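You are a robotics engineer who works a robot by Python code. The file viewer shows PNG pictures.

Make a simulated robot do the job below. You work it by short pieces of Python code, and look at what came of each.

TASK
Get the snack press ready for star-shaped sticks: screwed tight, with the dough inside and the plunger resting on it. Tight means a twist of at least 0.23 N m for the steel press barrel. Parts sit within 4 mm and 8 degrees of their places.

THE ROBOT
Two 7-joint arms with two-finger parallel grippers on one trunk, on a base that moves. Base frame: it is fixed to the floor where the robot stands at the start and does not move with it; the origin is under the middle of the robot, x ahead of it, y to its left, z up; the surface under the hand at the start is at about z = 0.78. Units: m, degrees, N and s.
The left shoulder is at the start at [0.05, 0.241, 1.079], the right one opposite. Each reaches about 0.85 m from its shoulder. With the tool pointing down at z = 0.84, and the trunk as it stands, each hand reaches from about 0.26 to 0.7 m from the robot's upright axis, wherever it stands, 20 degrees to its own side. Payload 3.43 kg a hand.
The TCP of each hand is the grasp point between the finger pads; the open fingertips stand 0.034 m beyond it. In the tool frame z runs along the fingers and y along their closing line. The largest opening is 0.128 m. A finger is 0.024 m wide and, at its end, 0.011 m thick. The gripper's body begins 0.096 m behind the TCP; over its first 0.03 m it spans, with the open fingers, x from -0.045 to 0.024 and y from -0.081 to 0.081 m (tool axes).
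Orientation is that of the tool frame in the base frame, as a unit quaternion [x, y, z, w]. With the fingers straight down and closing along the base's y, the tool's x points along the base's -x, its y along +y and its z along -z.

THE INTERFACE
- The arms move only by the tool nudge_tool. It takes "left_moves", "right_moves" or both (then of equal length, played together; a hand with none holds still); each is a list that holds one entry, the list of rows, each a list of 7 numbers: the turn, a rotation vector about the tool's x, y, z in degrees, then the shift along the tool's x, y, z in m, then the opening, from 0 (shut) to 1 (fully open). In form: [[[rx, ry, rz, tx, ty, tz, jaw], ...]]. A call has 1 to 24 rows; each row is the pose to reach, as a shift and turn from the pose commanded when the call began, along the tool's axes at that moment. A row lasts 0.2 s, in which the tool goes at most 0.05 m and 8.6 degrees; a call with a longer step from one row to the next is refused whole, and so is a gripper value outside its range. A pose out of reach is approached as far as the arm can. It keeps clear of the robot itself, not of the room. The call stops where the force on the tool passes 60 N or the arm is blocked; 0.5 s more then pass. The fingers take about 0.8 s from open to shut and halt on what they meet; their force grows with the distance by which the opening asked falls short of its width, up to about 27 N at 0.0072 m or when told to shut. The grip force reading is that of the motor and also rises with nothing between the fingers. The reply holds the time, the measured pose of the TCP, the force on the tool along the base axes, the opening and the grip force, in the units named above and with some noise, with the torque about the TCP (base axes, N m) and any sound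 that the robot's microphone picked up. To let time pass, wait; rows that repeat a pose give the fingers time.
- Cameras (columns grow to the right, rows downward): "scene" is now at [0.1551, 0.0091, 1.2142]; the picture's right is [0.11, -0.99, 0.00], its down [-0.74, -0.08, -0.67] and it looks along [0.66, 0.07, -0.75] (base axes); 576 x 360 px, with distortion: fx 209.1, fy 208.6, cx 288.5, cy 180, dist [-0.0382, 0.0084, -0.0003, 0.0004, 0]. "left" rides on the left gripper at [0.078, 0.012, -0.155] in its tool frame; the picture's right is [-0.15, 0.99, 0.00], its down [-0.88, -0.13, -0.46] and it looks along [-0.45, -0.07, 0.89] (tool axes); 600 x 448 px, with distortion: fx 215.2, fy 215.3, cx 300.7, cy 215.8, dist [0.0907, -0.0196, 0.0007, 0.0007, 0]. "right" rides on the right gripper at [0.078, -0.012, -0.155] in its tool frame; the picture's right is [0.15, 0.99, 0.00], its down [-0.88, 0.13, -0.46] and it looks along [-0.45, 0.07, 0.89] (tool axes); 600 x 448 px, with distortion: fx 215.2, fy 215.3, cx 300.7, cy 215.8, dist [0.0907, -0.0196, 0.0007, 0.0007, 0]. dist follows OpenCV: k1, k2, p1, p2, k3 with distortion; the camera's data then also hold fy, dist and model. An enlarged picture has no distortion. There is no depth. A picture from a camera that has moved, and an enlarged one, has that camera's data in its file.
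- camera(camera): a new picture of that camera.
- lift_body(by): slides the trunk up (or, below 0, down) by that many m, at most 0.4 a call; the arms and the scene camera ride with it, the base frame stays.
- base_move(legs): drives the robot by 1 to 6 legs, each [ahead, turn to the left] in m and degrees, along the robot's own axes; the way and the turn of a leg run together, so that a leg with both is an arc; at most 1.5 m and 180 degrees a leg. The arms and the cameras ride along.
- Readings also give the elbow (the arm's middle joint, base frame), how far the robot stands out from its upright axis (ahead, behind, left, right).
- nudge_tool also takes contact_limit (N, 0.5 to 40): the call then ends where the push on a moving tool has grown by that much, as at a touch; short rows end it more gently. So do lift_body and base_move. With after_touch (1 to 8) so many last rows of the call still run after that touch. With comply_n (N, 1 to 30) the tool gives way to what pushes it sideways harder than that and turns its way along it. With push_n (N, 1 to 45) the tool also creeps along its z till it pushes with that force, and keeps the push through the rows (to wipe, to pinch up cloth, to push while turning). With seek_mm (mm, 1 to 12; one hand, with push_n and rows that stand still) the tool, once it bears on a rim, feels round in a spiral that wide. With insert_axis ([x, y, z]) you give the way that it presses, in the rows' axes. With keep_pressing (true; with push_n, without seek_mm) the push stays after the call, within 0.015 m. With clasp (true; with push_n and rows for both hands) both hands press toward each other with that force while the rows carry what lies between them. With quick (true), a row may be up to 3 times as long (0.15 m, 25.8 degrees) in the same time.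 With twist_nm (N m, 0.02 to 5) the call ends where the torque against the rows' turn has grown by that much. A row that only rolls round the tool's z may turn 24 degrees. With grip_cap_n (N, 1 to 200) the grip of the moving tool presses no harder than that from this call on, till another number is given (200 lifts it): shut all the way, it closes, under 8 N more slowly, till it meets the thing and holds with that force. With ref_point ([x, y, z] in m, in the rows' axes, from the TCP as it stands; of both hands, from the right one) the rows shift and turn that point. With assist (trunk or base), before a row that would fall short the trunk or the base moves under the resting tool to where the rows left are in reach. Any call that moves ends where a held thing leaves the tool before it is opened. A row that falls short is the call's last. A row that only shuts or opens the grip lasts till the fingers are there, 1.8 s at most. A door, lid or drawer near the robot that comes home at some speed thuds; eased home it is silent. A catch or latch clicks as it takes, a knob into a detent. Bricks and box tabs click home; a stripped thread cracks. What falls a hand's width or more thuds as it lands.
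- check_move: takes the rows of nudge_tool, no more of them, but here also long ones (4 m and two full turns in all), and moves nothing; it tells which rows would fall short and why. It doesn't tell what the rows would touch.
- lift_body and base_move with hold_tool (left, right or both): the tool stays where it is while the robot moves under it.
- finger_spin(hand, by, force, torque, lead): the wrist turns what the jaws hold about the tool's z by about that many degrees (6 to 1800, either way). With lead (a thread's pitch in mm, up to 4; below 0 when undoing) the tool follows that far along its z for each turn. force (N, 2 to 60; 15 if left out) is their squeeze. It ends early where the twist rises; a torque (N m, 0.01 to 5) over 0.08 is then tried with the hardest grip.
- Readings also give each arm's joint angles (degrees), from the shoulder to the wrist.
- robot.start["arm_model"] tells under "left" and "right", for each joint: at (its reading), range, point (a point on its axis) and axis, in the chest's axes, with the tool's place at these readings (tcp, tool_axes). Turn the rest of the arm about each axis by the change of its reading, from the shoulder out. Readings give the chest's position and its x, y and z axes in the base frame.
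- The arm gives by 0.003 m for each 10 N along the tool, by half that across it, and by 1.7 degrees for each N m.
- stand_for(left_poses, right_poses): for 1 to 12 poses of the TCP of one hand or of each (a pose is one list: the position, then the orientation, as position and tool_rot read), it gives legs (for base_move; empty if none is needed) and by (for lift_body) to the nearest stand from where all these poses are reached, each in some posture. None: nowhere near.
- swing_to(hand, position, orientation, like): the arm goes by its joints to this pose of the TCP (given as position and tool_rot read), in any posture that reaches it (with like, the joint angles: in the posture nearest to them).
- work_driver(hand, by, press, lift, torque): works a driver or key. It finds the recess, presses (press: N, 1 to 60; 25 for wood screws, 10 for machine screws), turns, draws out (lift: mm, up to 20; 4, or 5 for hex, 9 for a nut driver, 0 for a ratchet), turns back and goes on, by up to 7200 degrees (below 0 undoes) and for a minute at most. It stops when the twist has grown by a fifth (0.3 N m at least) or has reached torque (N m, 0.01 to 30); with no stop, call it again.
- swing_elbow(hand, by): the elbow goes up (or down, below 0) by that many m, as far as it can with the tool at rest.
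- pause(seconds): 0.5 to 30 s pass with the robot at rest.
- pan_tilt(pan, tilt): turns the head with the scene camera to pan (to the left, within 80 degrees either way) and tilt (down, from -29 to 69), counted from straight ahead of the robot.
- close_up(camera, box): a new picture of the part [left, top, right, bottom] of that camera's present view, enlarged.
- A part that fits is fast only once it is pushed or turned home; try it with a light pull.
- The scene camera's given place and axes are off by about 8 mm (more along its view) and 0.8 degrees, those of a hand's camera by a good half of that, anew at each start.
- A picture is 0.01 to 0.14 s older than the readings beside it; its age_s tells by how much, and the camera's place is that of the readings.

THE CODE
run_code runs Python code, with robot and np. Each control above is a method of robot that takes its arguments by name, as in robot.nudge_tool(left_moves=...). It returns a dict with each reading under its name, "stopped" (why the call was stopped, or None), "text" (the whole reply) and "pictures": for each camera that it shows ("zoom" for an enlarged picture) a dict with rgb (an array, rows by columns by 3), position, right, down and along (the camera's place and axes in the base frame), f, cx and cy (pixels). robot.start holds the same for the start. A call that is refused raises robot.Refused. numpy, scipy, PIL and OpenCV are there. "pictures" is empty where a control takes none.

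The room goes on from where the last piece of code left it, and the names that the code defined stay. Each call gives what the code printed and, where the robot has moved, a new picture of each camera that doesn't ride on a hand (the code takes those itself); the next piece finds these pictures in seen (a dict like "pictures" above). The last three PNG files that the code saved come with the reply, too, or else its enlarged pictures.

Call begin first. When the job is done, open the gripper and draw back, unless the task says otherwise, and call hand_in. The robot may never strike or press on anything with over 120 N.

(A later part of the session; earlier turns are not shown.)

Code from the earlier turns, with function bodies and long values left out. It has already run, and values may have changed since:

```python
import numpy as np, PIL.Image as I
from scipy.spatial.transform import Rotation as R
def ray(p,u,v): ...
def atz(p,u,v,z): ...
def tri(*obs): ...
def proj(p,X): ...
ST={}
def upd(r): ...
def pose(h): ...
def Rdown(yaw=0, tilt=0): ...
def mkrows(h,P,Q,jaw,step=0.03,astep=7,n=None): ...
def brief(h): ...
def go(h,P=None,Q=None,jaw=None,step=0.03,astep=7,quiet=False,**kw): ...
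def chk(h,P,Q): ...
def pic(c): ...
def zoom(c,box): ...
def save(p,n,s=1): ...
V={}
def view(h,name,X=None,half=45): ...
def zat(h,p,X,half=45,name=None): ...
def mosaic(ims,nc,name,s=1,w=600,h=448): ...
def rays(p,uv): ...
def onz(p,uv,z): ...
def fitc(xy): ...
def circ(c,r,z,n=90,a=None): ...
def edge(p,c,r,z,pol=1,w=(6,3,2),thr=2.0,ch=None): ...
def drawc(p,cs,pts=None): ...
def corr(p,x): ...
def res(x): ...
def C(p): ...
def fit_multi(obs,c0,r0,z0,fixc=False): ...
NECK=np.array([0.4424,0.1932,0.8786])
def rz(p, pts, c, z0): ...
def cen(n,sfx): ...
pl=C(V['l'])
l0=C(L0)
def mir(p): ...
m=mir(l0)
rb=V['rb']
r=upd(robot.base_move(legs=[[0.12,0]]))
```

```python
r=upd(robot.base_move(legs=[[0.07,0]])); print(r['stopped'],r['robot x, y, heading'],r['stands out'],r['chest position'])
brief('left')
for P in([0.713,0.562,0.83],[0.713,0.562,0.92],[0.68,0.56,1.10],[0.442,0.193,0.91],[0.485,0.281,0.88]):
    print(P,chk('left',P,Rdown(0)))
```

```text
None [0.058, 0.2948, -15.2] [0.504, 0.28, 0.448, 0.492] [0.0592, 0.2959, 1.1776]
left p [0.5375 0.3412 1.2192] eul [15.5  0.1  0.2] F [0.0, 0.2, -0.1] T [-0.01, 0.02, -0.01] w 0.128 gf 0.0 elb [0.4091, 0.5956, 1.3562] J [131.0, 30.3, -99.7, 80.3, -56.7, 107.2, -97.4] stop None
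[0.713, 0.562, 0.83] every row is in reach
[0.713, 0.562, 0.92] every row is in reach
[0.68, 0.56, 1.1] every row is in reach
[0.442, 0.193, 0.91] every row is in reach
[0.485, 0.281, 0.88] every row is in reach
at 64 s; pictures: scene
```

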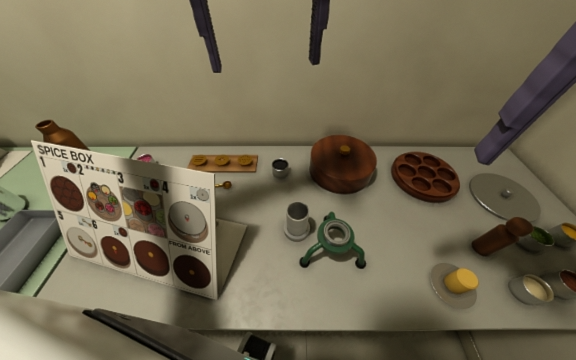

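```python
go('left',[0.66,0.45,1.13],Rdown(0))
go('left',[0.69,0.56,1.05],Rdown(0))
go('left',[0.70,0.56,0.95],Rdown(0),contact_limit=10)
DISC=np.array([0.713,0.562,0.80])
p=view('left','m'); save(p,'m',1.5)
save(zat('left',C(p),DISC,50,'m_d'),'m_d',1.5)
```

```text
left p [0.6599 0.4515 1.1297] eul [-0.2 -0.1  0.1] F [-0.1, 0.7, -1.1] T [0.01, -0.04, 0.01] w 0.128 gf 0.0 elb [0.4309, 0.6356, 1.297] J [118.8, 39.6, -104.3, 68.0, -71.3, 102.5, -137.3] stop None
left p [0.6891 0.5595 1.0488] eul [0.3 0.2 0. ] F [-0.2, -0.1, -0.6] T [0.03, -0.03, 0.0] w 0.128 gf 0.0 elb [0.4196, 0.6894, 1.2508] J [111.6, 51.3, -106.3, 66.4, -78.0, 96.2, -150.7] stop None
left p [0.6981 0.5593 0.951 ] eul [-0.2 -0.3  0.2] F [0.0, 0.3, -0.1] T [-0.01, 0.01, -0.01] w 0.128 gf 0.1 elb [0.4251, 0.6862, 1.2155] J [102.3, 51.8, -109.6, 67.5, -79.4, 83.7, -151.2] stop None
at 72 s; pictures: scene, m.png, m_d.png
```

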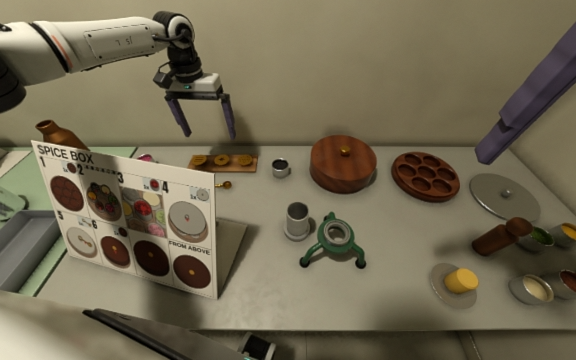

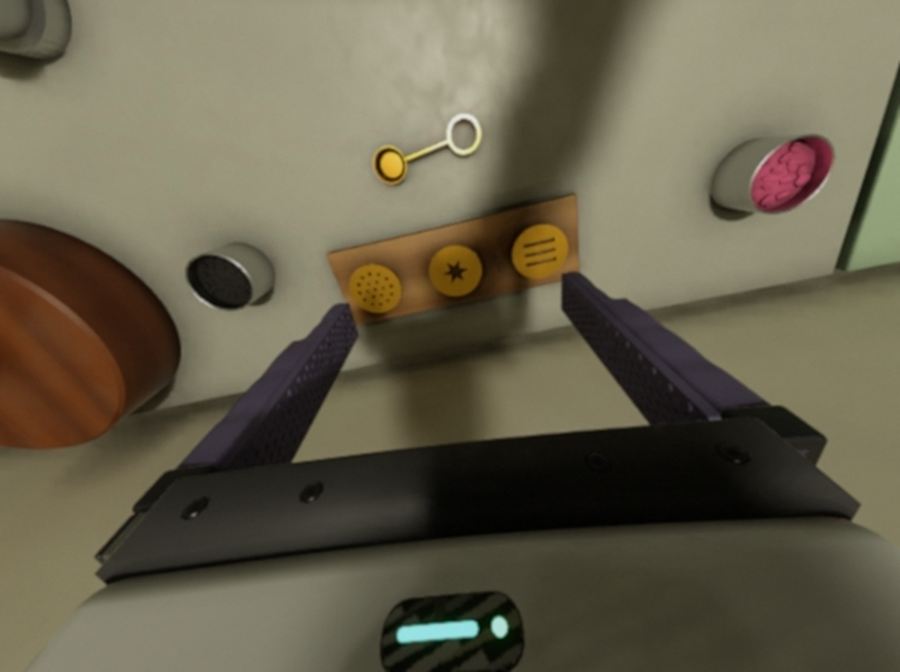

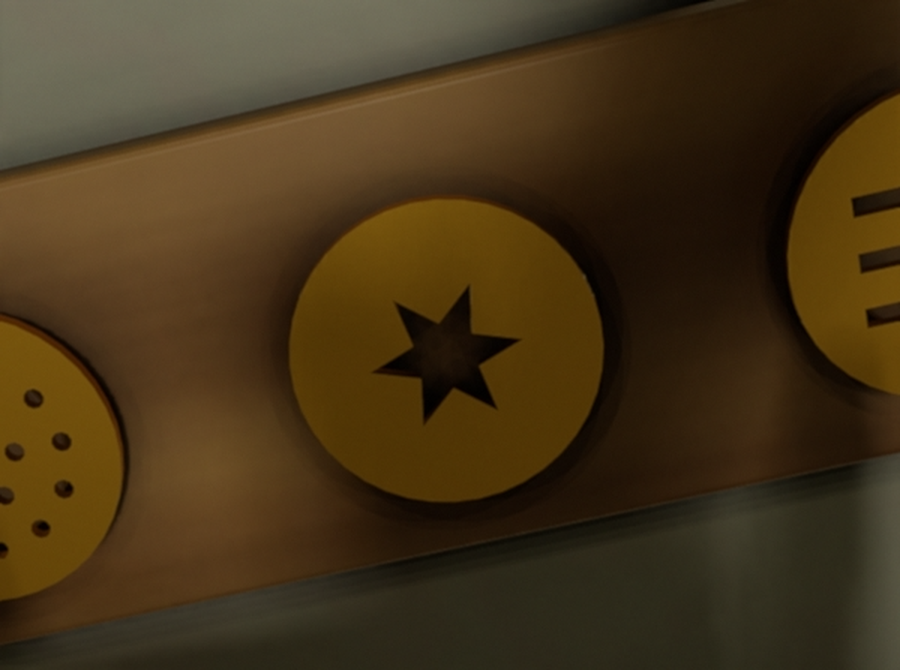

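```python
for nm,P in [('n',[0.66,0.44,0.91]),('o',[0.68,0.62,0.91]),('p',[0.705,0.56,0.885])]:
    go('left',P,Rdown(0),step=0.02)
    p=view('left',nm); zat('left',C(p),DISC,50,nm+'_d')
mosaic([V[n+'_d'] for n in 'mnop'],2,'m',1.5)
```

```text
left p [0.6612 0.4399 0.9107] eul [ 0.3  0.1 -0.2] F [-0.1, 0.5, -0.4] T [0.0, 0.0, -0.01] w 0.128 gf 0.1 elb [0.4513, 0.6435, 1.2101] J [99.9, 42.9, -111.3, 78.2, -79.5, 77.3, -131.8] stop None
left p [0.6807 0.6202 0.9104] eul [-0.1  0.1 -0. ] F [0.0, -0.1, -0.2] T [-0.01, 0.0, 0.03] w 0.128 gf 0.1 elb [0.4008, 0.7196, 1.1974] J [99.8, 59.6, -111.6, 69.8, -80.5, 79.5, -156.7] stop None
left p [0.7046 0.5587 0.8854] eul [-0.1  0.2  0.1] F [-0.5, 0.2, -0.6] T [-0.01, -0.03, -0.01] w 0.128 gf 0.0 elb [0.4389, 0.6761, 1.1871] J [94.9, 49.4, -110.4, 63.4, -79.4, 76.8, -152.9] stop None
at 79 s; pictures: scene, m.png
```

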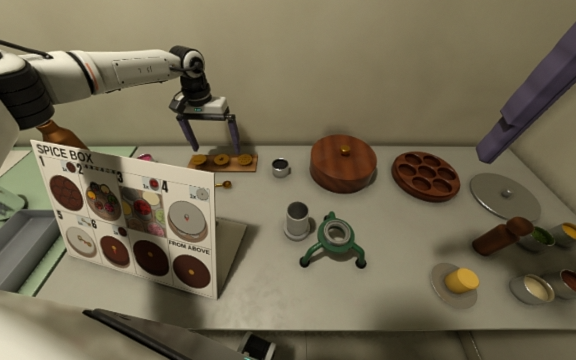

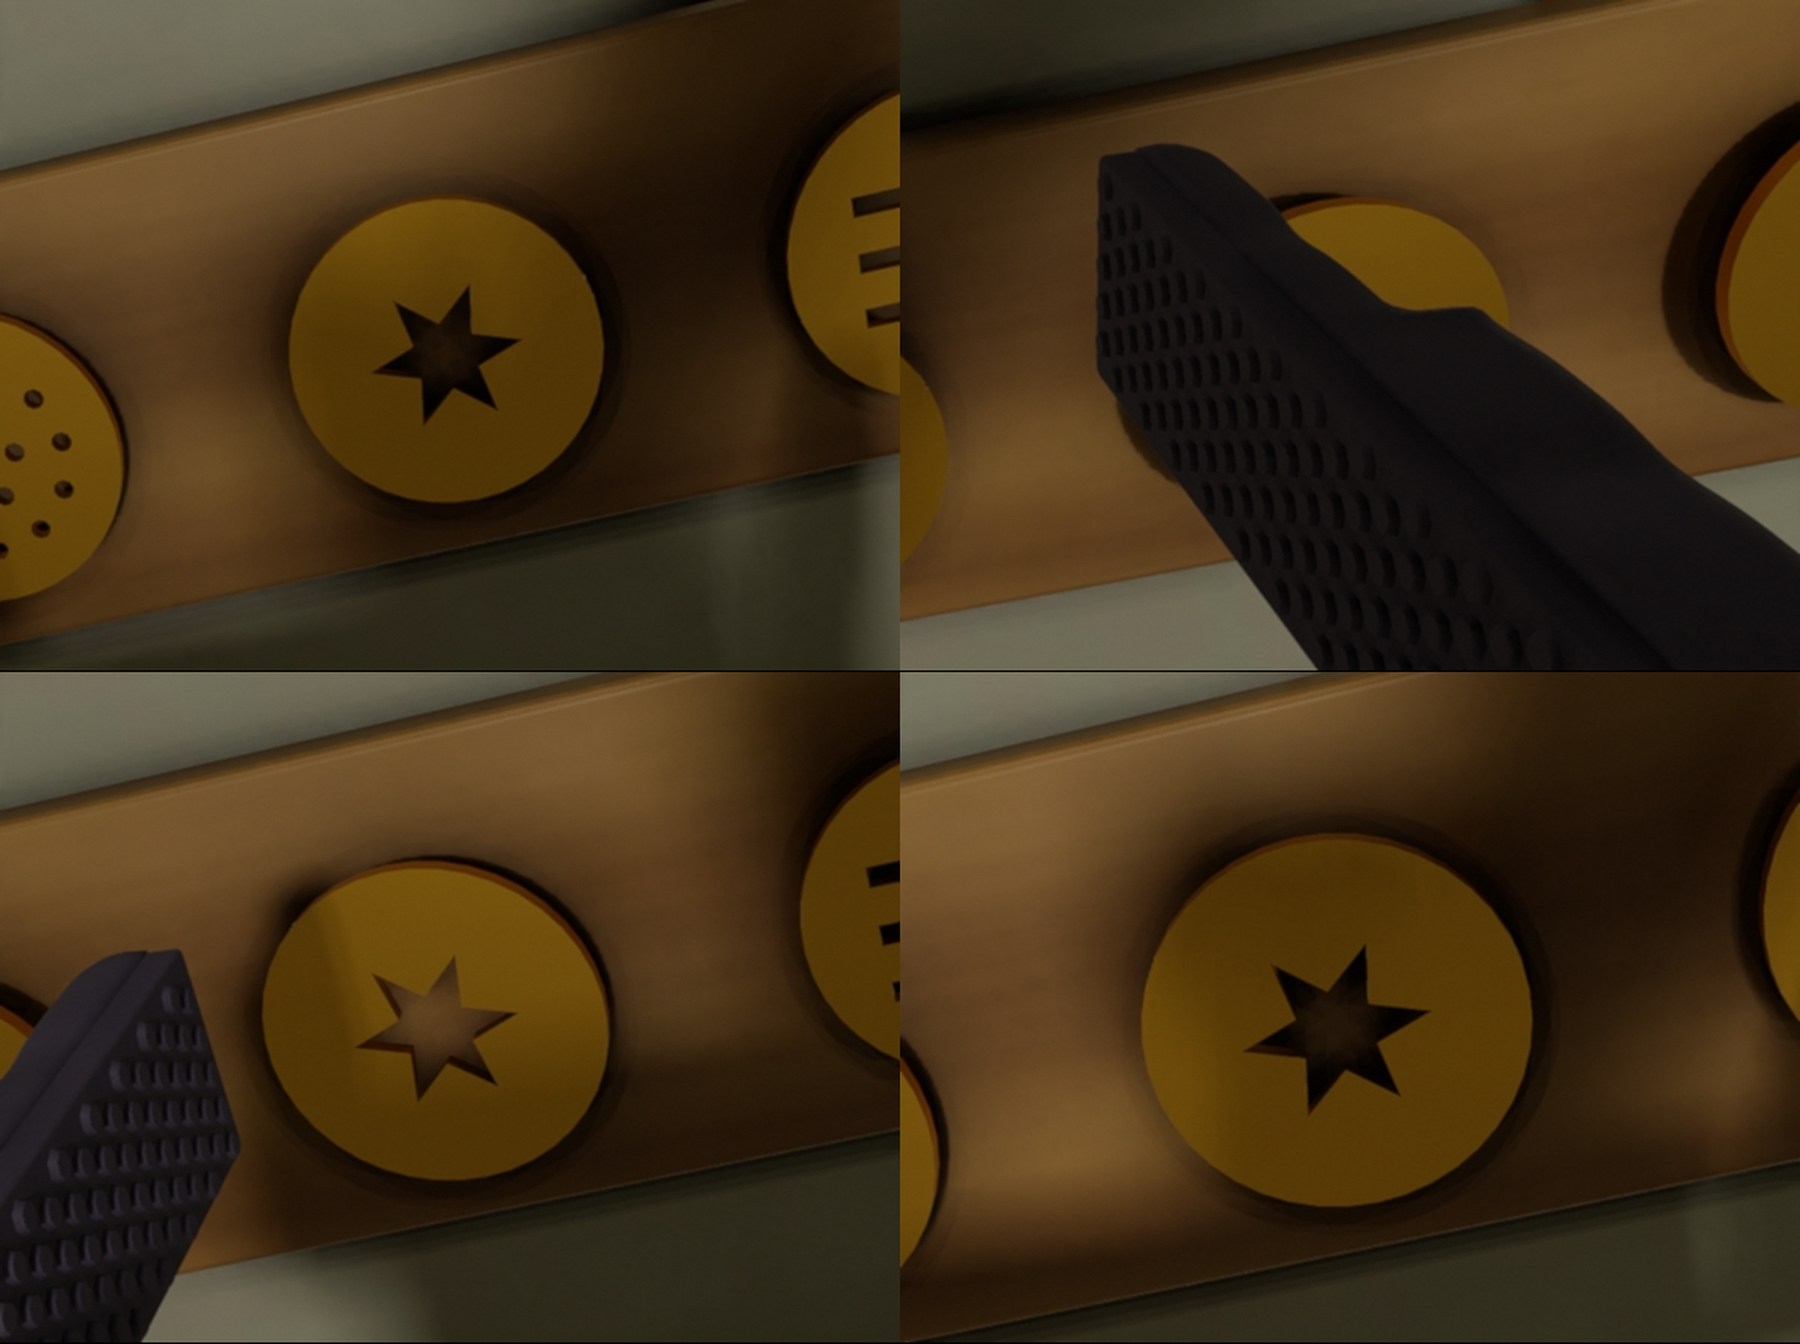

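```python
go('left',[0.69,0.495,0.90],Rdown(0),step=0.02)
p=view('left','q'); zat('left',C(p),DISC,50,'q_d')
go('left',[0.705,0.56,0.885],Rdown(0),step=0.02)
gch=lambda a:a[...,1]-a[...,2]
obs=[];ims=[]
seed={'m':[(289,350),(445,198),(604,350),(445,502)],'o':[(262,1015-672),(420,867-672),(609,1030-672),(450,1180-672)],'p':[(1142-900,1025-672),(1337-900,839-672),(1532-900,1025-672),(1337-900,1206-672)]}
for n in 'mop':
    p=C(V[n+'_d']); c,r=fitc(onz(p,np.array(seed[n])/1.5,0.80)[:,:2]); pts,c,r=edge(p,c,r,0.80,-1,(3,2,2),1.0,gch); obs.append((p,pts)); ims.append(drawc(p,[],pts)); print(n,c,r,len(pts))
x,e=fit_multi(obs,c,r,0.80); print(x,e)
p=C(V['q_d']); pts,c,r=edge(p,x[:2],x[3],x[2],-1,(10,4,2),1.0,gch); obs.append((p,pts)); ims.append(drawc(p,[],pts)); print(c,r)
x,e=fit_multi(obs,c,r,0.80); print(x,e)
for p,pts in obs: print(fitc(onz(p,pts,x[2])[:,:2]))
DISC=x[:3].copy(); RD=x[3]
mosaic(ims,2,'m',1.2); save(V['q_d'],'q',2)
```

```text
left p [0.6906 0.4954 0.9015] eul [ 0.1  0.  -0.1] F [-0.1, -0.6, 0.5] T [-0.02, 0.03, -0.01] w 0.128 gf 0.0 elb [0.4445, 0.6579, 1.2012] J [97.2, 45.7, -111.0, 70.1, -79.6, 76.7, -142.4] stop None
left p [0.7037 0.5596 0.8858] eul [ 0.1  0.  -0.2] F [0.4, -0.5, 0.3] T [-0.01, -0.02, 0.01] w 0.128 gf 0.2 elb [0.4352, 0.678, 1.1902] J [94.3, 49.8, -110.3, 63.6, -79.5, 75.9, -152.7] stop None
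m [0.7165 0.5603] 0.02513726217880915 120
o [0.7166 0.5598] 0.025140031756893166 119
p [0.7161 0.5591] 0.025052656571521077 114
[0.7162 0.56   0.8007 0.0251] 0.00016972189455518802
[0.7176 0.5594] 0.02508691583591741
[0.7165 0.5599 0.8002 0.0251] 0.0003161093230087675
(array([0.7164, 0.5603]), np.float64(0.025118461430971028))
(array([0.7165, 0.5599]), np.float64(0.025117633644687134))
(array([0.716 , 0.5591]), np.float64(0.025028633689179774))
(array([0.7178, 0.5595]), np.float64(0.025133782264903905))
at 82 s; pictures: scene, m.png, q.png
```

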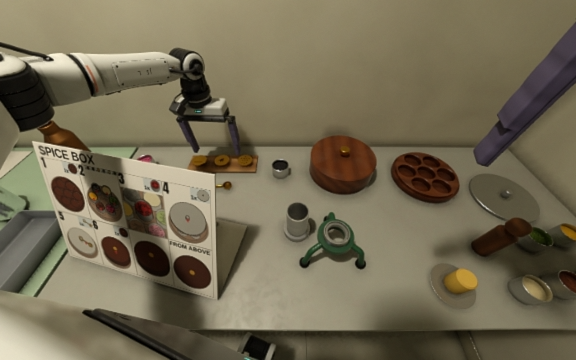

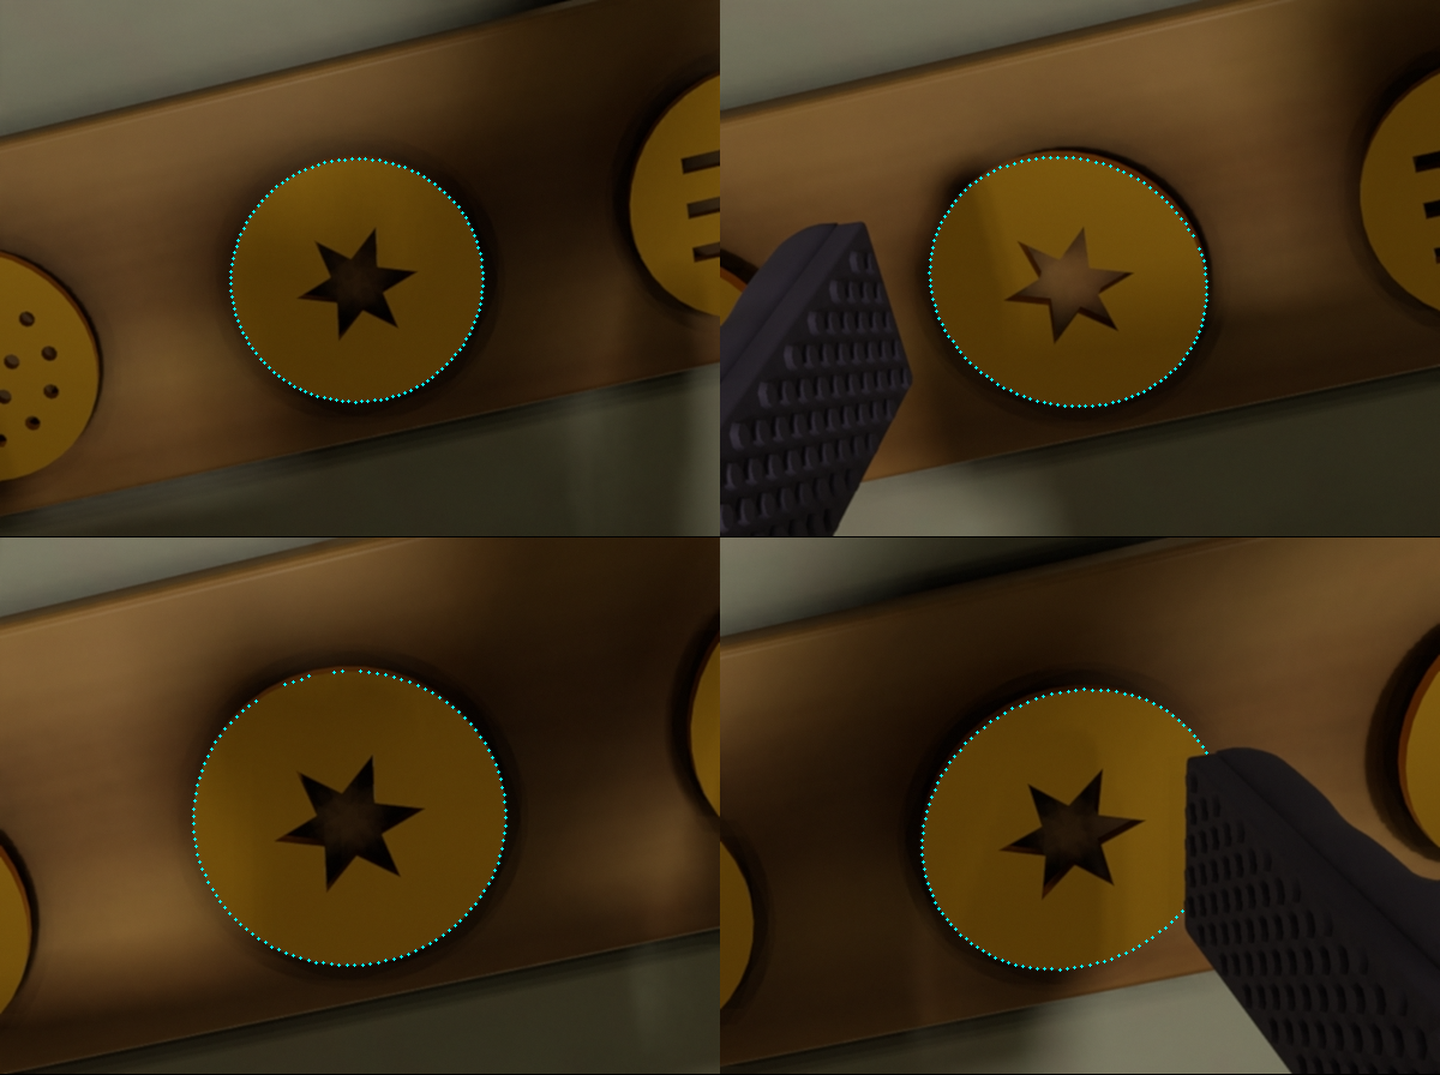

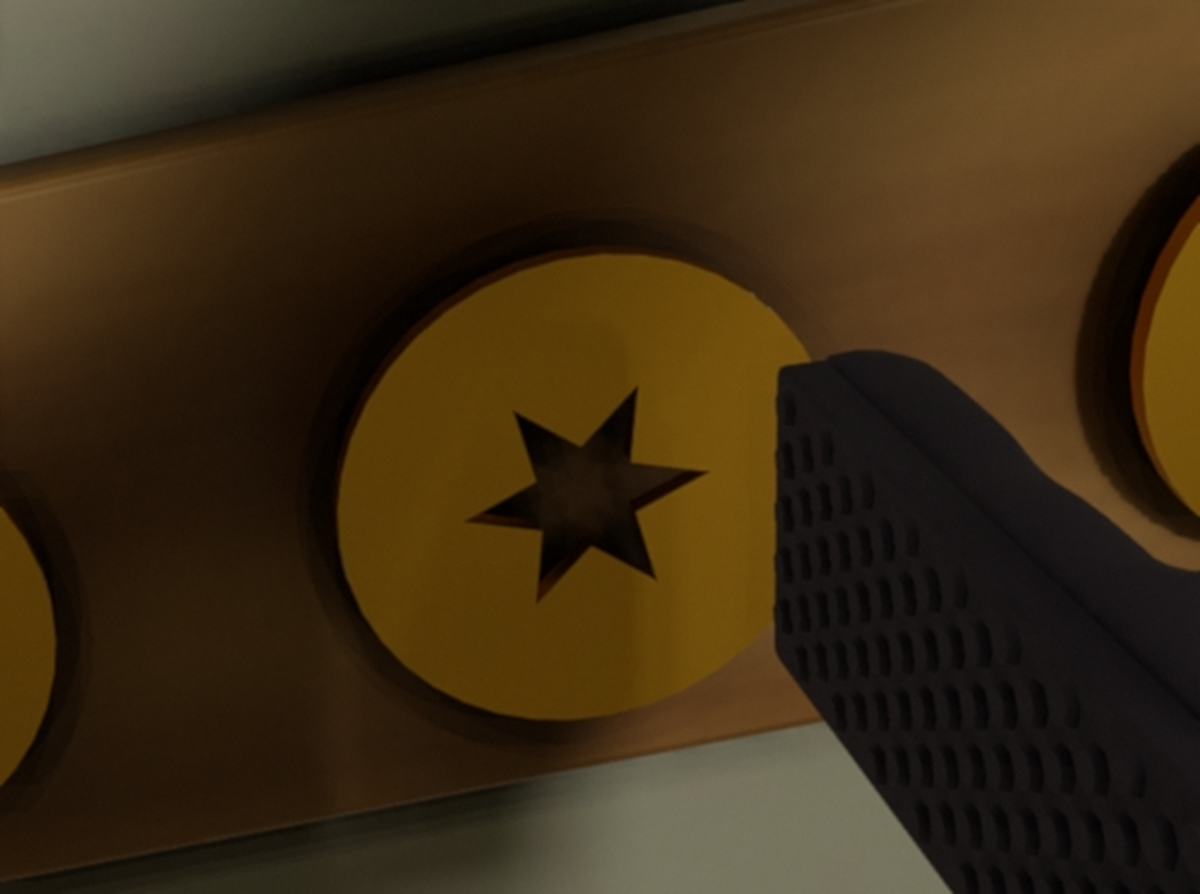

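```python
go('left',[DISC[0],DISC[1],0.85],Rdown(0),jaw=0.0,step=0.01)
go('left',[DISC[0],DISC[1],0.841],Rdown(0),step=0.003)
r=go('left',[DISC[0],DISC[1],0.830],Rdown(0),step=0.0006,contact_limit=2)
r=upd(robot.pause(seconds=0.8)); print(r['left_position'],r['left_mean force'])
p=view('left','t'); save(zat('left',C(p),DISC,50),'t',1.5)
go('left',[DISC[0],DISC[1],0.855],Rdown(0),step=0.01)
r=upd(robot.pause(seconds=0.8)); print(r['left_position'],r['left_mean force'])
```

```text
left p [0.7172 0.5608 0.8488] eul [-0.1  0.   0.1] F [-0.1, -0.8, -0.4] T [0.01, -0.02, 0.0] w 0.0 gf 18.4 elb [0.4448, 0.6589, 1.1687] J [89.1, 45.9, -109.8, 56.4, -79.0, 72.7, -156.2] stop None
left p [0.717  0.5597 0.842 ] eul [-0.1  0.   0.1] F [0.3, 0.9, 0.1] T [-0.02, -0.04, 0.0] w 0.0 gf 19.5 elb [0.4484, 0.6558, 1.1671] J [88.2, 45.5, -109.8, 55.7, -79.0, 71.9, -156.4] stop None
left p [0.7175 0.5588 0.8392] eul [-0.1  0.   0.1] F [-0.2, -0.6, 0.2] T [0.0, 0.05, 0.02] w 0.0 gf 19.3 elb [0.4467, 0.6554, 1.1667] J [87.9, 45.4, -109.7, 55.5, -79.0, 71.7, -156.4] stop stopped in row 7 (left hand): the force on the tool changed by as much as was asked; the commanded pose now lies on the row's line, as far along as the tool got
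time: 86.5
left_position: [0.7175, 0.5588, 0.8392]
left_tool_rot: [0.001, 1.0, 0.001, 0.0]
left_wrist_force: [-0.2, -0.6, 0.2]
left_torque: [0.0, 0.05, 0.02]
left_grip_width: 0.0
left_grip_force: 19.3
left_joint angles: [87.9, 45.4, -109.7, 55.5, -79.0, 71.7, -156.4]
left_elbow: [0.4467, 0.6554, 1.1667]
right_position: [0.3806, 0.0235, 1.1909]
right_tool_rot: [0.132, 0.991, 0.0, 0.0]
right_wrist_force: [-0.2, -0.5, 1.1]
right_torque: [0.01, 0.0, -0.05]
right_grip_width: 0.128
right_grip_force: 0.2
right_joint angles: [138.5, 39.9, -105.5, 101.4, 129.0, -99.7, 59.8]
right_elbow: [0.1594, -0.1728, 1.3637]
left joints allow a turn about the tool's z of: [10.0, -330.0]
trunk travel left (down, up): [-0.352, 0.049]
robot x, y, heading: [0.0584, 0.2947, -15.2]
stands out: [0.615, 0.28, 0.515, 0.493]
chest position: [0.058, 0.2966, 1.1805]
chest axes: [[0.9656, -0.2599, 0.0], [0.2599, 0.9656, 0.0], [0.0, 0.0, 1.0]]
head pan, tilt: [20.0, 49.9]
stopped in row 7 (left hand): the force on the tool changed by as much as was asked; the commanded pose now lies on the row's line, as far along as the tool got
[0.7166, 0.5602, 0.8392] [-0.17, 0.14, 0.28]
left p [0.7157 0.5589 0.8548] eul [ 0.3 -0.1  0.1] F [-0.1, 0.4, 0.6] T [0.0, 0.01, 0.04] w 0.0 gf 19.4 elb [0.4438, 0.6607, 1.1727] J [89.8, 46.3, -109.5, 57.3, -79.4, 73.3, -155.1] stop None
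[0.7158, 0.5591, 0.8547] [-0.12, -0.44, 0.12]
at 89 s; pictures: scene, t.png
```

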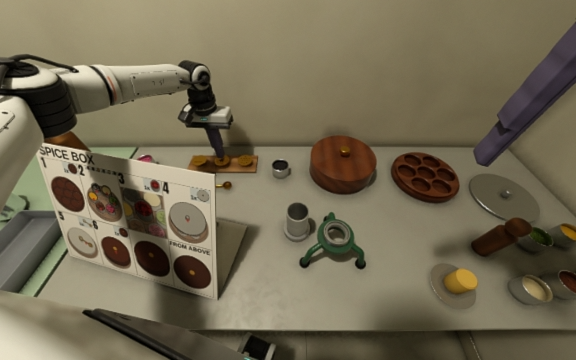

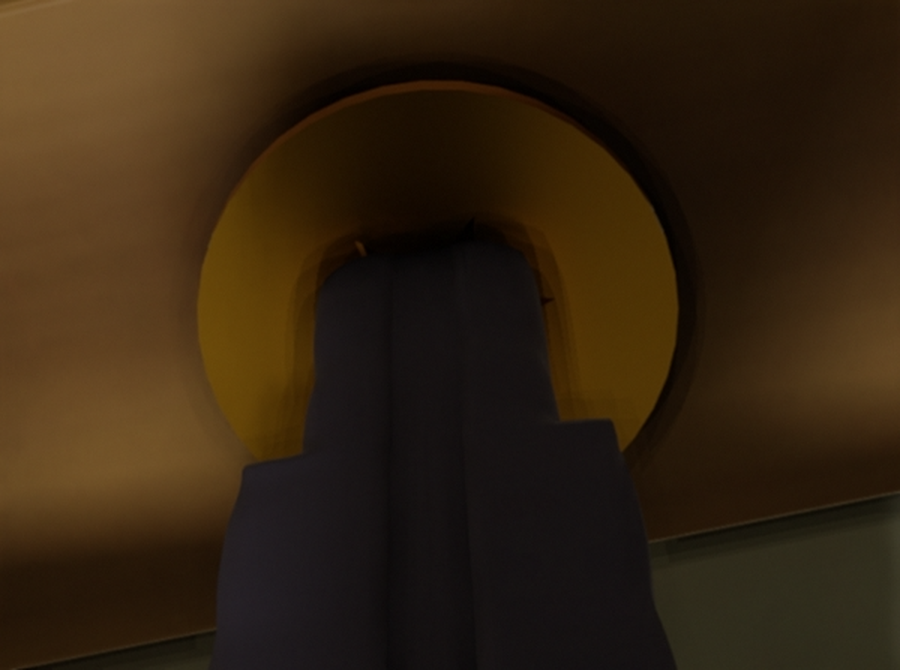

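```python
def meas(h,n=3,t=0.5):
    Ps=[];Qs=[];F=[]
    for i in range(n):
        r=upd(robot.pause(seconds=t)); Ps.append(r[h+'_position']); Qs.append(r[h+'_tool_rot']); F.append(r[h+'_mean force'])
    ST[h+'_position']=np.mean(Ps,0); ST[h+'_tool_rot']=R.from_quat(Qs).mean().as_quat()
    return np.mean(Ps,0),np.mean(F,0),np.std(Ps,0)
def rel(h,d,jaw=None,step=0.01,quiet=True,**kw):
    p,q=pose(h); return go(h,p+np.array(d),q,jaw,step,quiet=quiet,**kw)
print(meas('left',5))
go('left',[DISC[0],DISC[1],0.840],Rdown(0),step=0.004,quiet=True)
for i in range(9):
    m=meas('left',2); print(m)
    if m[1][2]>2.5: break
    rel('left',[0,0,-0.001])
rel('left',[0,0,0.015]); print(meas('left',2))
```

```text
(array([0.7158, 0.5591, 0.8547]), array([-0.088,  0.098,  0.124]), array([0., 0., 0.]))
(array([0.7166, 0.5606, 0.8411]), array([ 0.19 ,  0.005, -0.335]), array([0.    , 0.    , 0.0001]))
(array([0.7168, 0.5603, 0.8386]), array([-0.11 , -0.015,  0.25 ]), array([0., 0., 0.]))
(array([0.7165, 0.5602, 0.8392]), array([0.38 , 0.095, 1.99 ]), array([0., 0., 0.]))
(array([0.7165, 0.5602, 0.8392]), array([-0.015,  0.17 ,  4.365]), array([0., 0., 0.]))
(array([0.7174, 0.5601, 0.8523]), array([-0.14,  0.21,  0.02]), array([0., 0., 0.]))
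at 100 s; pictures: scene
```

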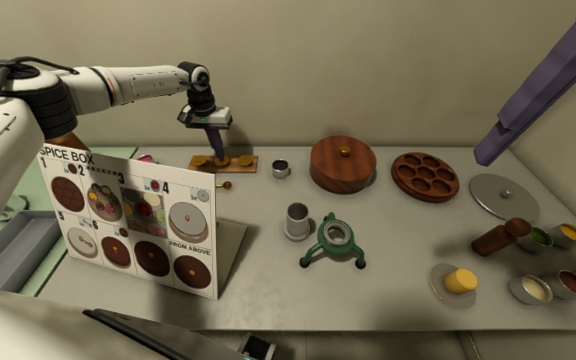

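```python
go('left',[DISC[0],DISC[1],0.852],Rdown(0),jaw=0.53)
go('left',[DISC[0],DISC[1],0.8345],Rdown(0),step=0.002,contact_limit=5)
p=view('left','u'); z=zat('left',C(p),DISC,60,'u_d'); print(ST['left_mean force'])
def toolcam(p):
    # picture with its camera expressed in a frame with the TCP at the origin, z up when the tool points down (x=-tool x, y=tool y, z=-tool z)
    q=C(p); P,Q=p['tcp']; M=R.from_quat([0,1,0,0])*Q.inv()
    q['position']=M.apply(q['position']-P)
    for k in('right','down','along'): q[k]=M.apply(q[k])
    return q
t=toolcam(z)
pts,c,r=edge(t,[0,0],0.025,-0.033,-1,(15,6,3,2),1.0,gch); print(c,r,len(pts))
for zz in(-0.028,-0.03,-0.032,-0.034): print(zz,fitc(onz(t,pts,zz)[:,:2]))
save(drawc(t,[],pts),'t',1.5)
```

```text
left p [0.7165 0.5601 0.8508] eul [-0.2 -0.1  0.2] F [-0.4, -0.1, 0.1] T [-0.01, -0.02, -0.03] w 0.0676 gf 0.0 elb [0.4454, 0.6612, 1.1709] J [89.2, 46.2, -109.1, 57.1, -79.7, 73.3, -155.7] stop None
left p [0.7163 0.5603 0.8346] eul [ 0.2 -0.2  0.2] F [-0.5, 0.7, 0.7] T [0.01, -0.01, 0.01] w 0.0676 gf 0.1 elb [0.4477, 0.6557, 1.1621] J [87.2, 45.4, -109.0, 55.5, -79.6, 71.7, -155.8] stop None
[0.38, 0.15, -0.03]
[-0.0024 -0.0016] 0.02478403657534582 100
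-0.028 (array([-0.0045, -0.0013]), np.float64(0.02409423873158609))
-0.03 (array([-0.0036, -0.0014]), np.float64(0.02436834842705329))
-0.032 (array([-0.0028, -0.0015]), np.float64(0.024642457686258928))
-0.034 (array([-0.002 , -0.0016]), np.float64(0.024916566511274437))
at 104 s; pictures: scene, t.png
```

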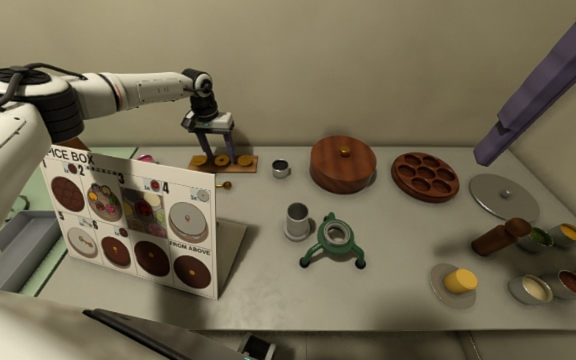

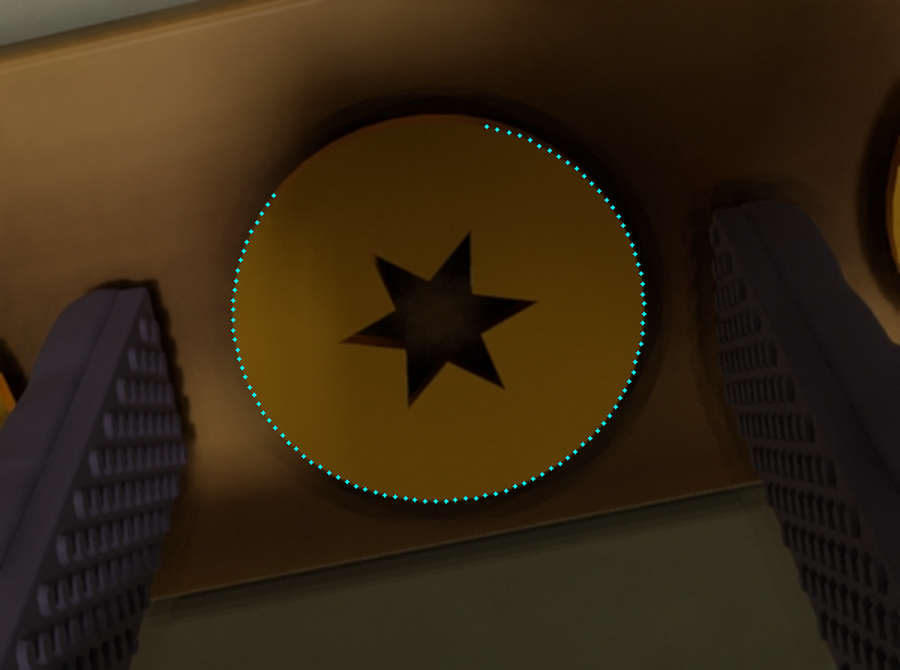

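```python
rel('left',[-0.002,-0.0007,0])
r=go('left',jaw=0.0,grip_cap_n=14)
r=upd(robot.pause(seconds=0.7)); brief('left')
rel('left',[0,0,0.012],step=0.002); brief('left')
rel('left',[0,0,0.03],step=0.006)
p=view('left','v'); z=zat('left',C(p),pose('left')[0]-[0,0,0.033],60,'v_d'); print(ST['left_mean force']); brief('left')
t=toolcam(z)
pts,c,r=edge(t,[0,0],0.025,-0.033,-1,(15,6,3,2),1.0,gch); print(c,r,len(pts))
save(drawc(t,[],pts),'t',1.5)
```

```text
left p [0.7137 0.5588 0.8353] eul [0.3 0.5 0.2] F [0.3, 0.2, -0.3] T [0.01, 0.0, -0.04] w 0.049 gf 12.0 elb [0.449, 0.657, 1.1607] J [87.2, 45.2, -108.9, 55.4, -79.4, 72.2, -155.8] stop None
left p [0.7137 0.5588 0.8353] eul [0.3 0.5 0.2] F [-0.6, -0.5, 0.1] T [-0.05, -0.02, -0.01] w 0.049 gf 12.2 elb [0.449, 0.657, 1.1607] J [87.2, 45.2, -108.9, 55.4, -79.4, 72.2, -155.8] stop None
left p [0.7137 0.5578 0.8472] eul [0.3 0.5 0.2] F [0.1, -0.3, -0.2] T [-0.01, -0.03, 0.03] w 0.049 gf 12.3 elb [0.4452, 0.6583, 1.1717] J [88.5, 45.9, -108.7, 56.5, -79.6, 73.4, -155.4] stop None
[0.21, -0.23, 0.09]
left p [0.7142 0.5585 0.8777] eul [0.3 0.5 0.2] F [-0.2, 0.3, -1.4] T [0.04, -0.03, 0.0] w 0.049 gf 12.1 elb [0.4446, 0.6642, 1.181] J [91.8, 47.0, -108.1, 58.4, -80.0, 76.8, -154.6] stop None
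[0.0009 0.0005] 0.025289936705273273 80
at 110 s; pictures: scene, t.png
```

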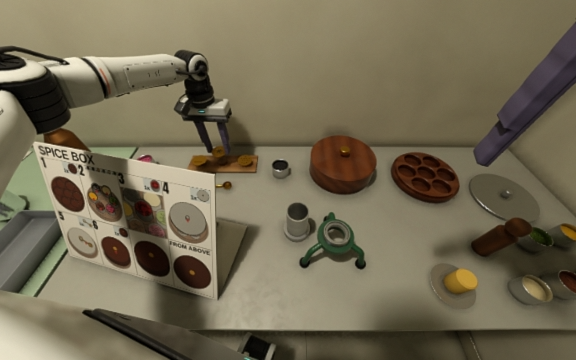

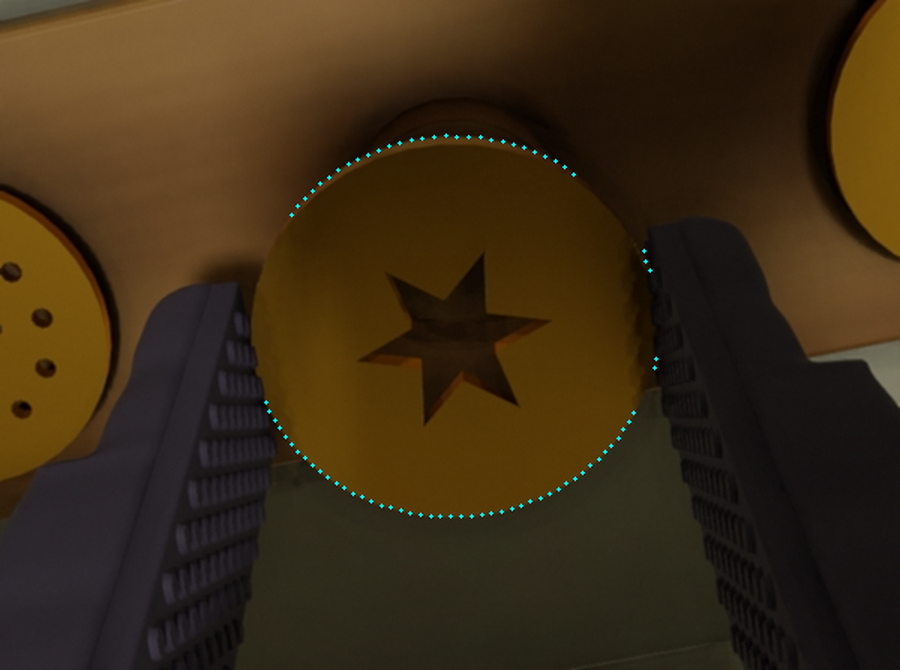

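```python
go('left',[0.70,0.55,1.02],Rdown(0),step=0.02)
go('left',[0.62,0.28,1.02],Rdown(0),step=0.02)
go('left',[0.50,0.19,0.96],Rdown(0),step=0.02)
robot.pan_tilt(pan=0,tilt=52)
p=view('left','w'); z=zat('left',C(p),NECK,55,'w_n'); save(p,'w',1.5)
pz=C(z); save(drawc(pz,[(NECK[:2],0.026,NECK[2])]),'t',1.5)
```

```text
left p [0.698  0.5508 1.0208] eul [-0.2 -0.2 -0.3] F [0.4, 0.0, -0.5] T [0.0, -0.04, 0.01] w 0.049 gf 12.0 elb [0.4236, 0.6812, 1.2399] J [106.1, 50.5, -104.5, 66.0, -79.8, 92.1, -150.6] stop None
left p [0.6218 0.2798 1.0192] eul [ 0.1  0.  -0.1] F [0.1, -0.2, -1.0] T [0.02, -0.06, 0.0] w 0.049 gf 12.1 elb [0.4728, 0.5397, 1.254] J [103.8, 22.9, -100.0, 72.8, -76.5, 89.4, -116.3] stop None
left p [0.4991 0.1918 0.9581] eul [ 0.  -0.1 -0.1] F [-0.6, 0.0, -0.8] T [0.01, -0.03, 0.04] w 0.049 gf 12.5 elb [0.4759, 0.4902, 1.2392] J [101.5, 13.2, -102.4, 89.3, -78.7, 80.5, -91.0] stop None
at 119 s; pictures: scene, w.png, t.png
```

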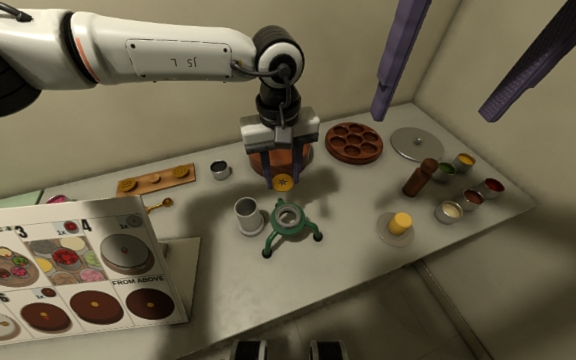

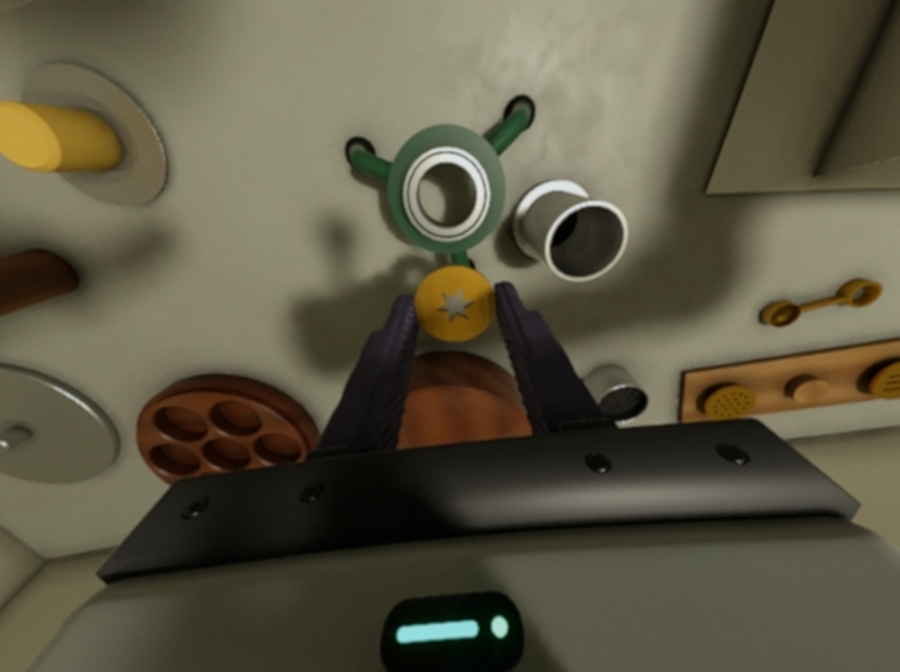

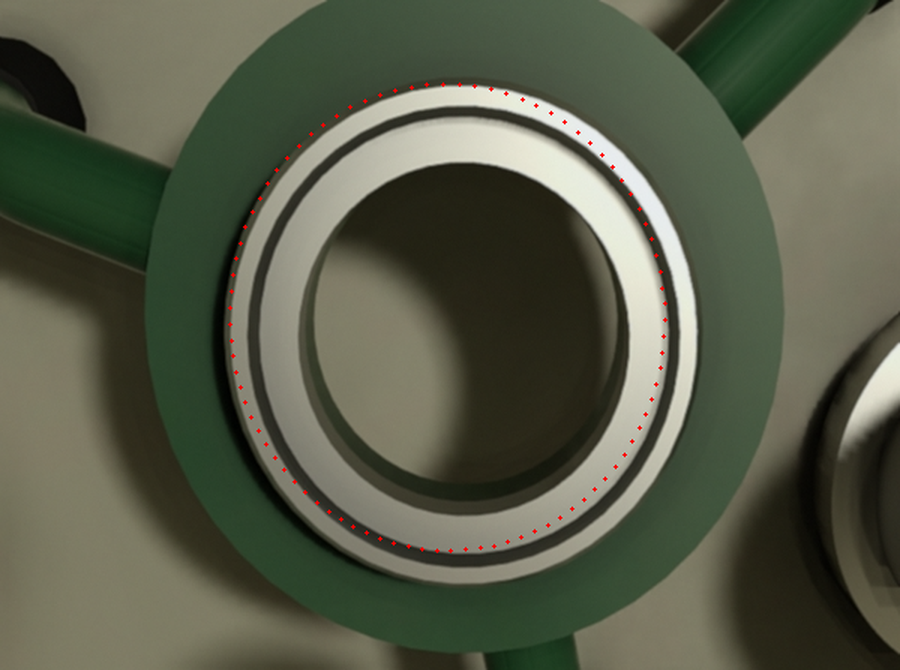

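```python
obs=[]
p=C(V['w_n']); c,r=fitc(onz(p,np.array([(248,335),(465,106),(679,335),(465,567)])/1.5,NECK[2])[:,:2]); pts,c,r=edge(p,c,r,NECK[2],1,(3,2,2)); obs.append((p,pts)); print(c,r)
NECK[:2]=c
for nm,P in [('x',[0.50,0.14,0.95]),('y',[0.495,0.23,0.95]),('z',[0.50,0.195,0.925])]:
    go('left',P,Rdown(0),step=0.015,quiet=True)
    p=view('left',nm); p=C(zat('left',C(p),NECK,60,nm+'_n'))
    # outer green edge is not used; find the rim's inner edge near the prediction
    pts,c,r=edge(p,NECK[:2],0.026,NECK[2],1,(7,4,2,2)); obs.append((p,pts)); print(c,r,len(pts))
x,e=fit_multi(obs,c,r,NECK[2]); print(x,e)
zd=zat('left',C(V['z']),pose('left')[0]-[0,0,0.033],45,'z_d'); t=toolcam(zd)
pts,c,r=edge(t,[0.001,0],0.025,-0.033,-1,(10,6,3,2),1.0,gch); print(c,r,len(pts))
mosaic([drawc(p,[],q) for p,q in obs],2,'m'); save(drawc(t,[],pts),'t',2)
```

```text
[0.4448 0.1948] 0.02595086474329368
[0.444  0.1938] 0.02638538596876937 19
[0.4431 0.1961] 0.025847629800229494 120
[0.4445 0.1947] 0.025886346201447342 120
[0.4453 0.1944 0.8706 0.0269] 0.00021158454161974982
[ 0.0022 -0.0007] 0.02485570800503626 107
at 125 s; pictures: scene, m.png, t.png
```

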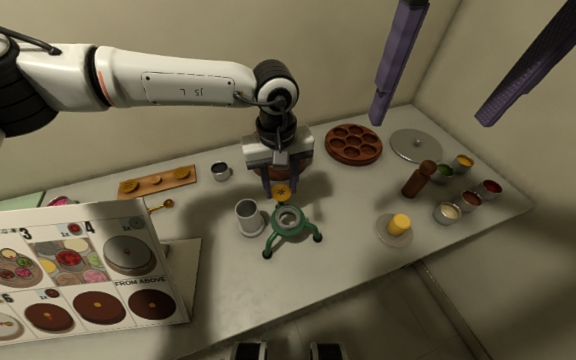

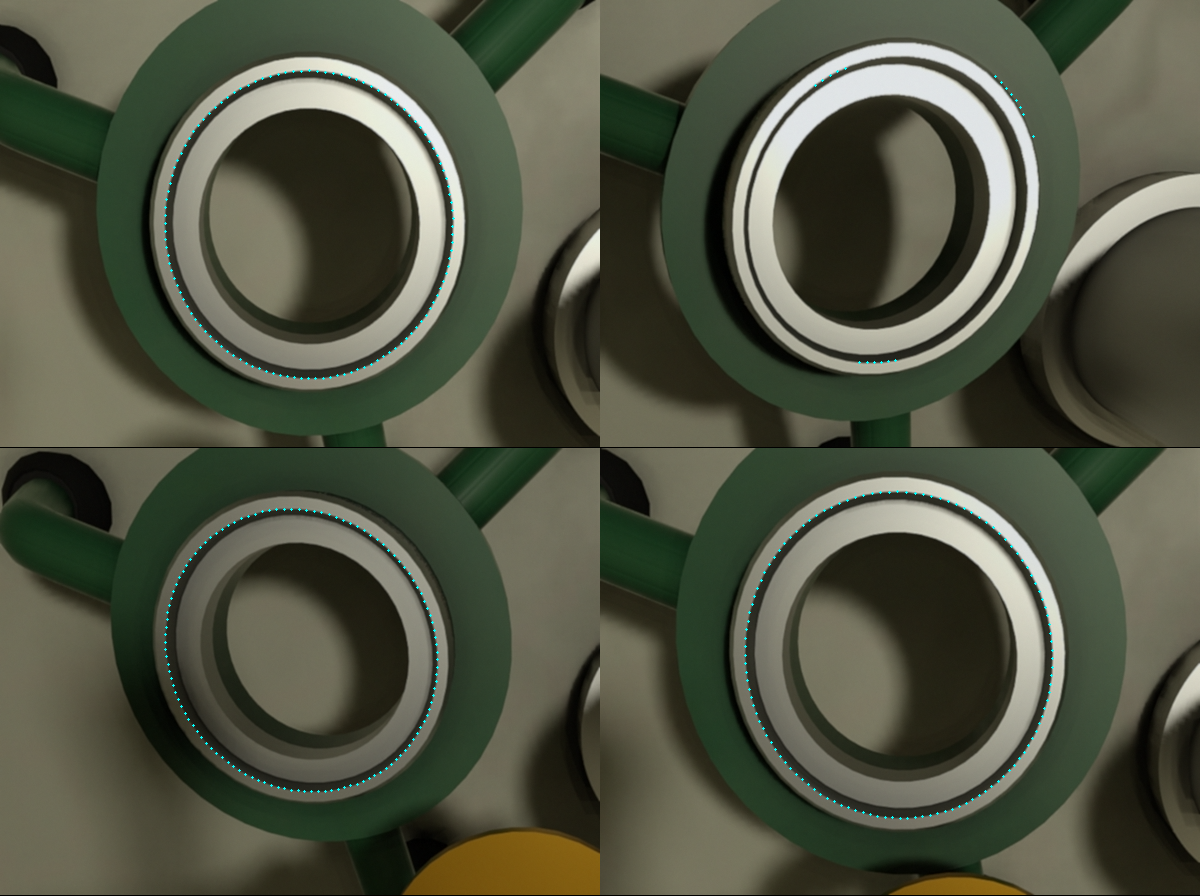

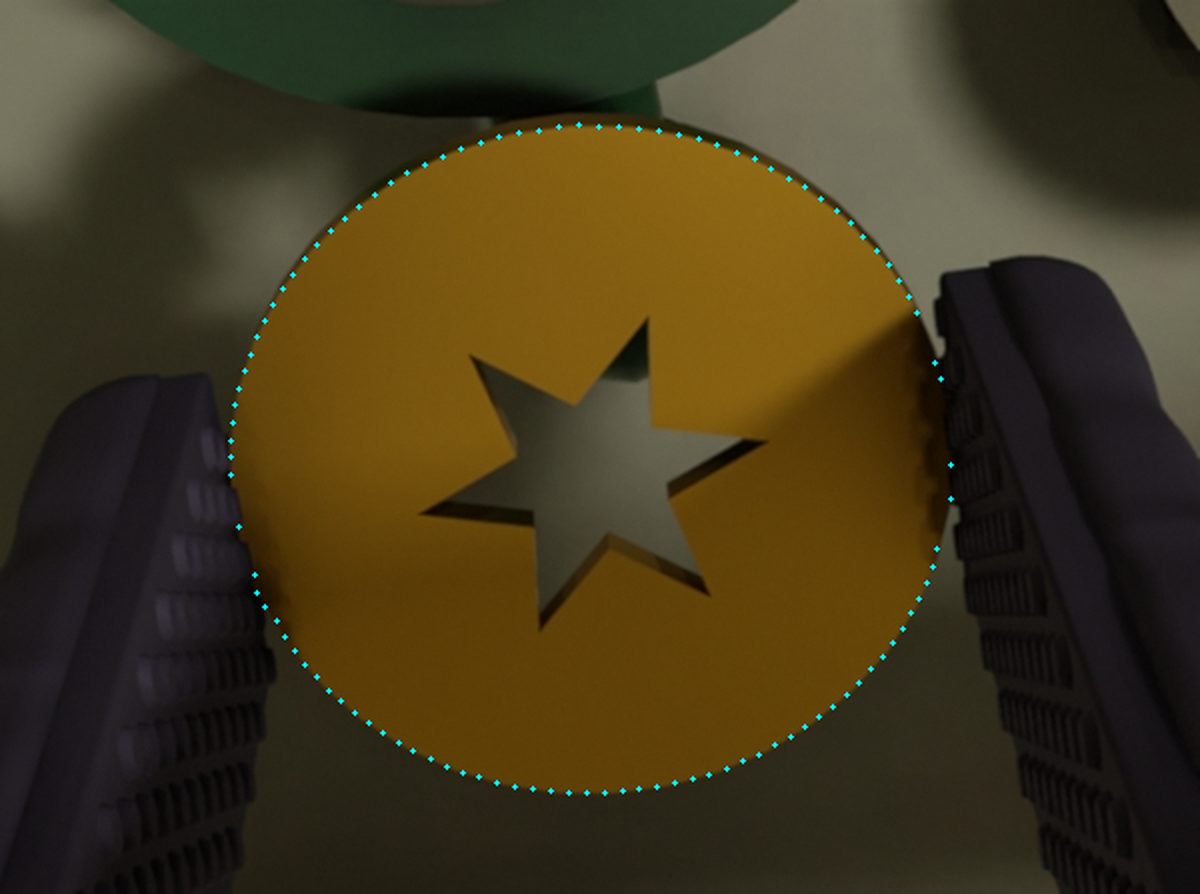

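```python
p=C(V['x_n']); c,r=fitc(onz(p,[(745-600,215),(900-600,57),(1025-600,185),(880-600,362)],NECK[2])[:,:2]); pts,c,r=edge(p,c,r,NECK[2],1,(3,2,2)); obs[1]=(p,pts); print(c,r,len(pts))
x,e=fit_multi(obs,c,r,NECK[2]); print(x,e)
NECK[:2]=[0.4443,0.1948]
DT=np.array([0.0016,-0.0006])
go('left',[0.47,0.195,0.93],Rdown(0),step=0.01,quiet=True)
go('left',[NECK[0]-DT[0],NECK[1]-DT[1],0.925],Rdown(0),step=0.006)
p=view('left','A'); z=zat('left',C(p),NECK,55,'A_n')
save(drawc(C(z),[(NECK[:2],0.028,NECK[2]),(NECK[:2],0.0404,0.865)]),'t',2)
```

```text
[0.4443 0.1916] 0.025812698168116772 120
[0.4456 0.1942 0.8668 0.0273] 0.00023175815478691797
left p [0.4421 0.1938 0.9245] eul [-0.1 -0.  -0.1] F [-0.1, -0.1, 0.3] T [0.01, -0.01, 0.01] w 0.049 gf 12.3 elb [0.4787, 0.4861, 1.2274] J [98.0, 13.0, -104.0, 100.3, -84.5, 76.6, -79.2] stop None
at 128 s; pictures: scene, t.png
```

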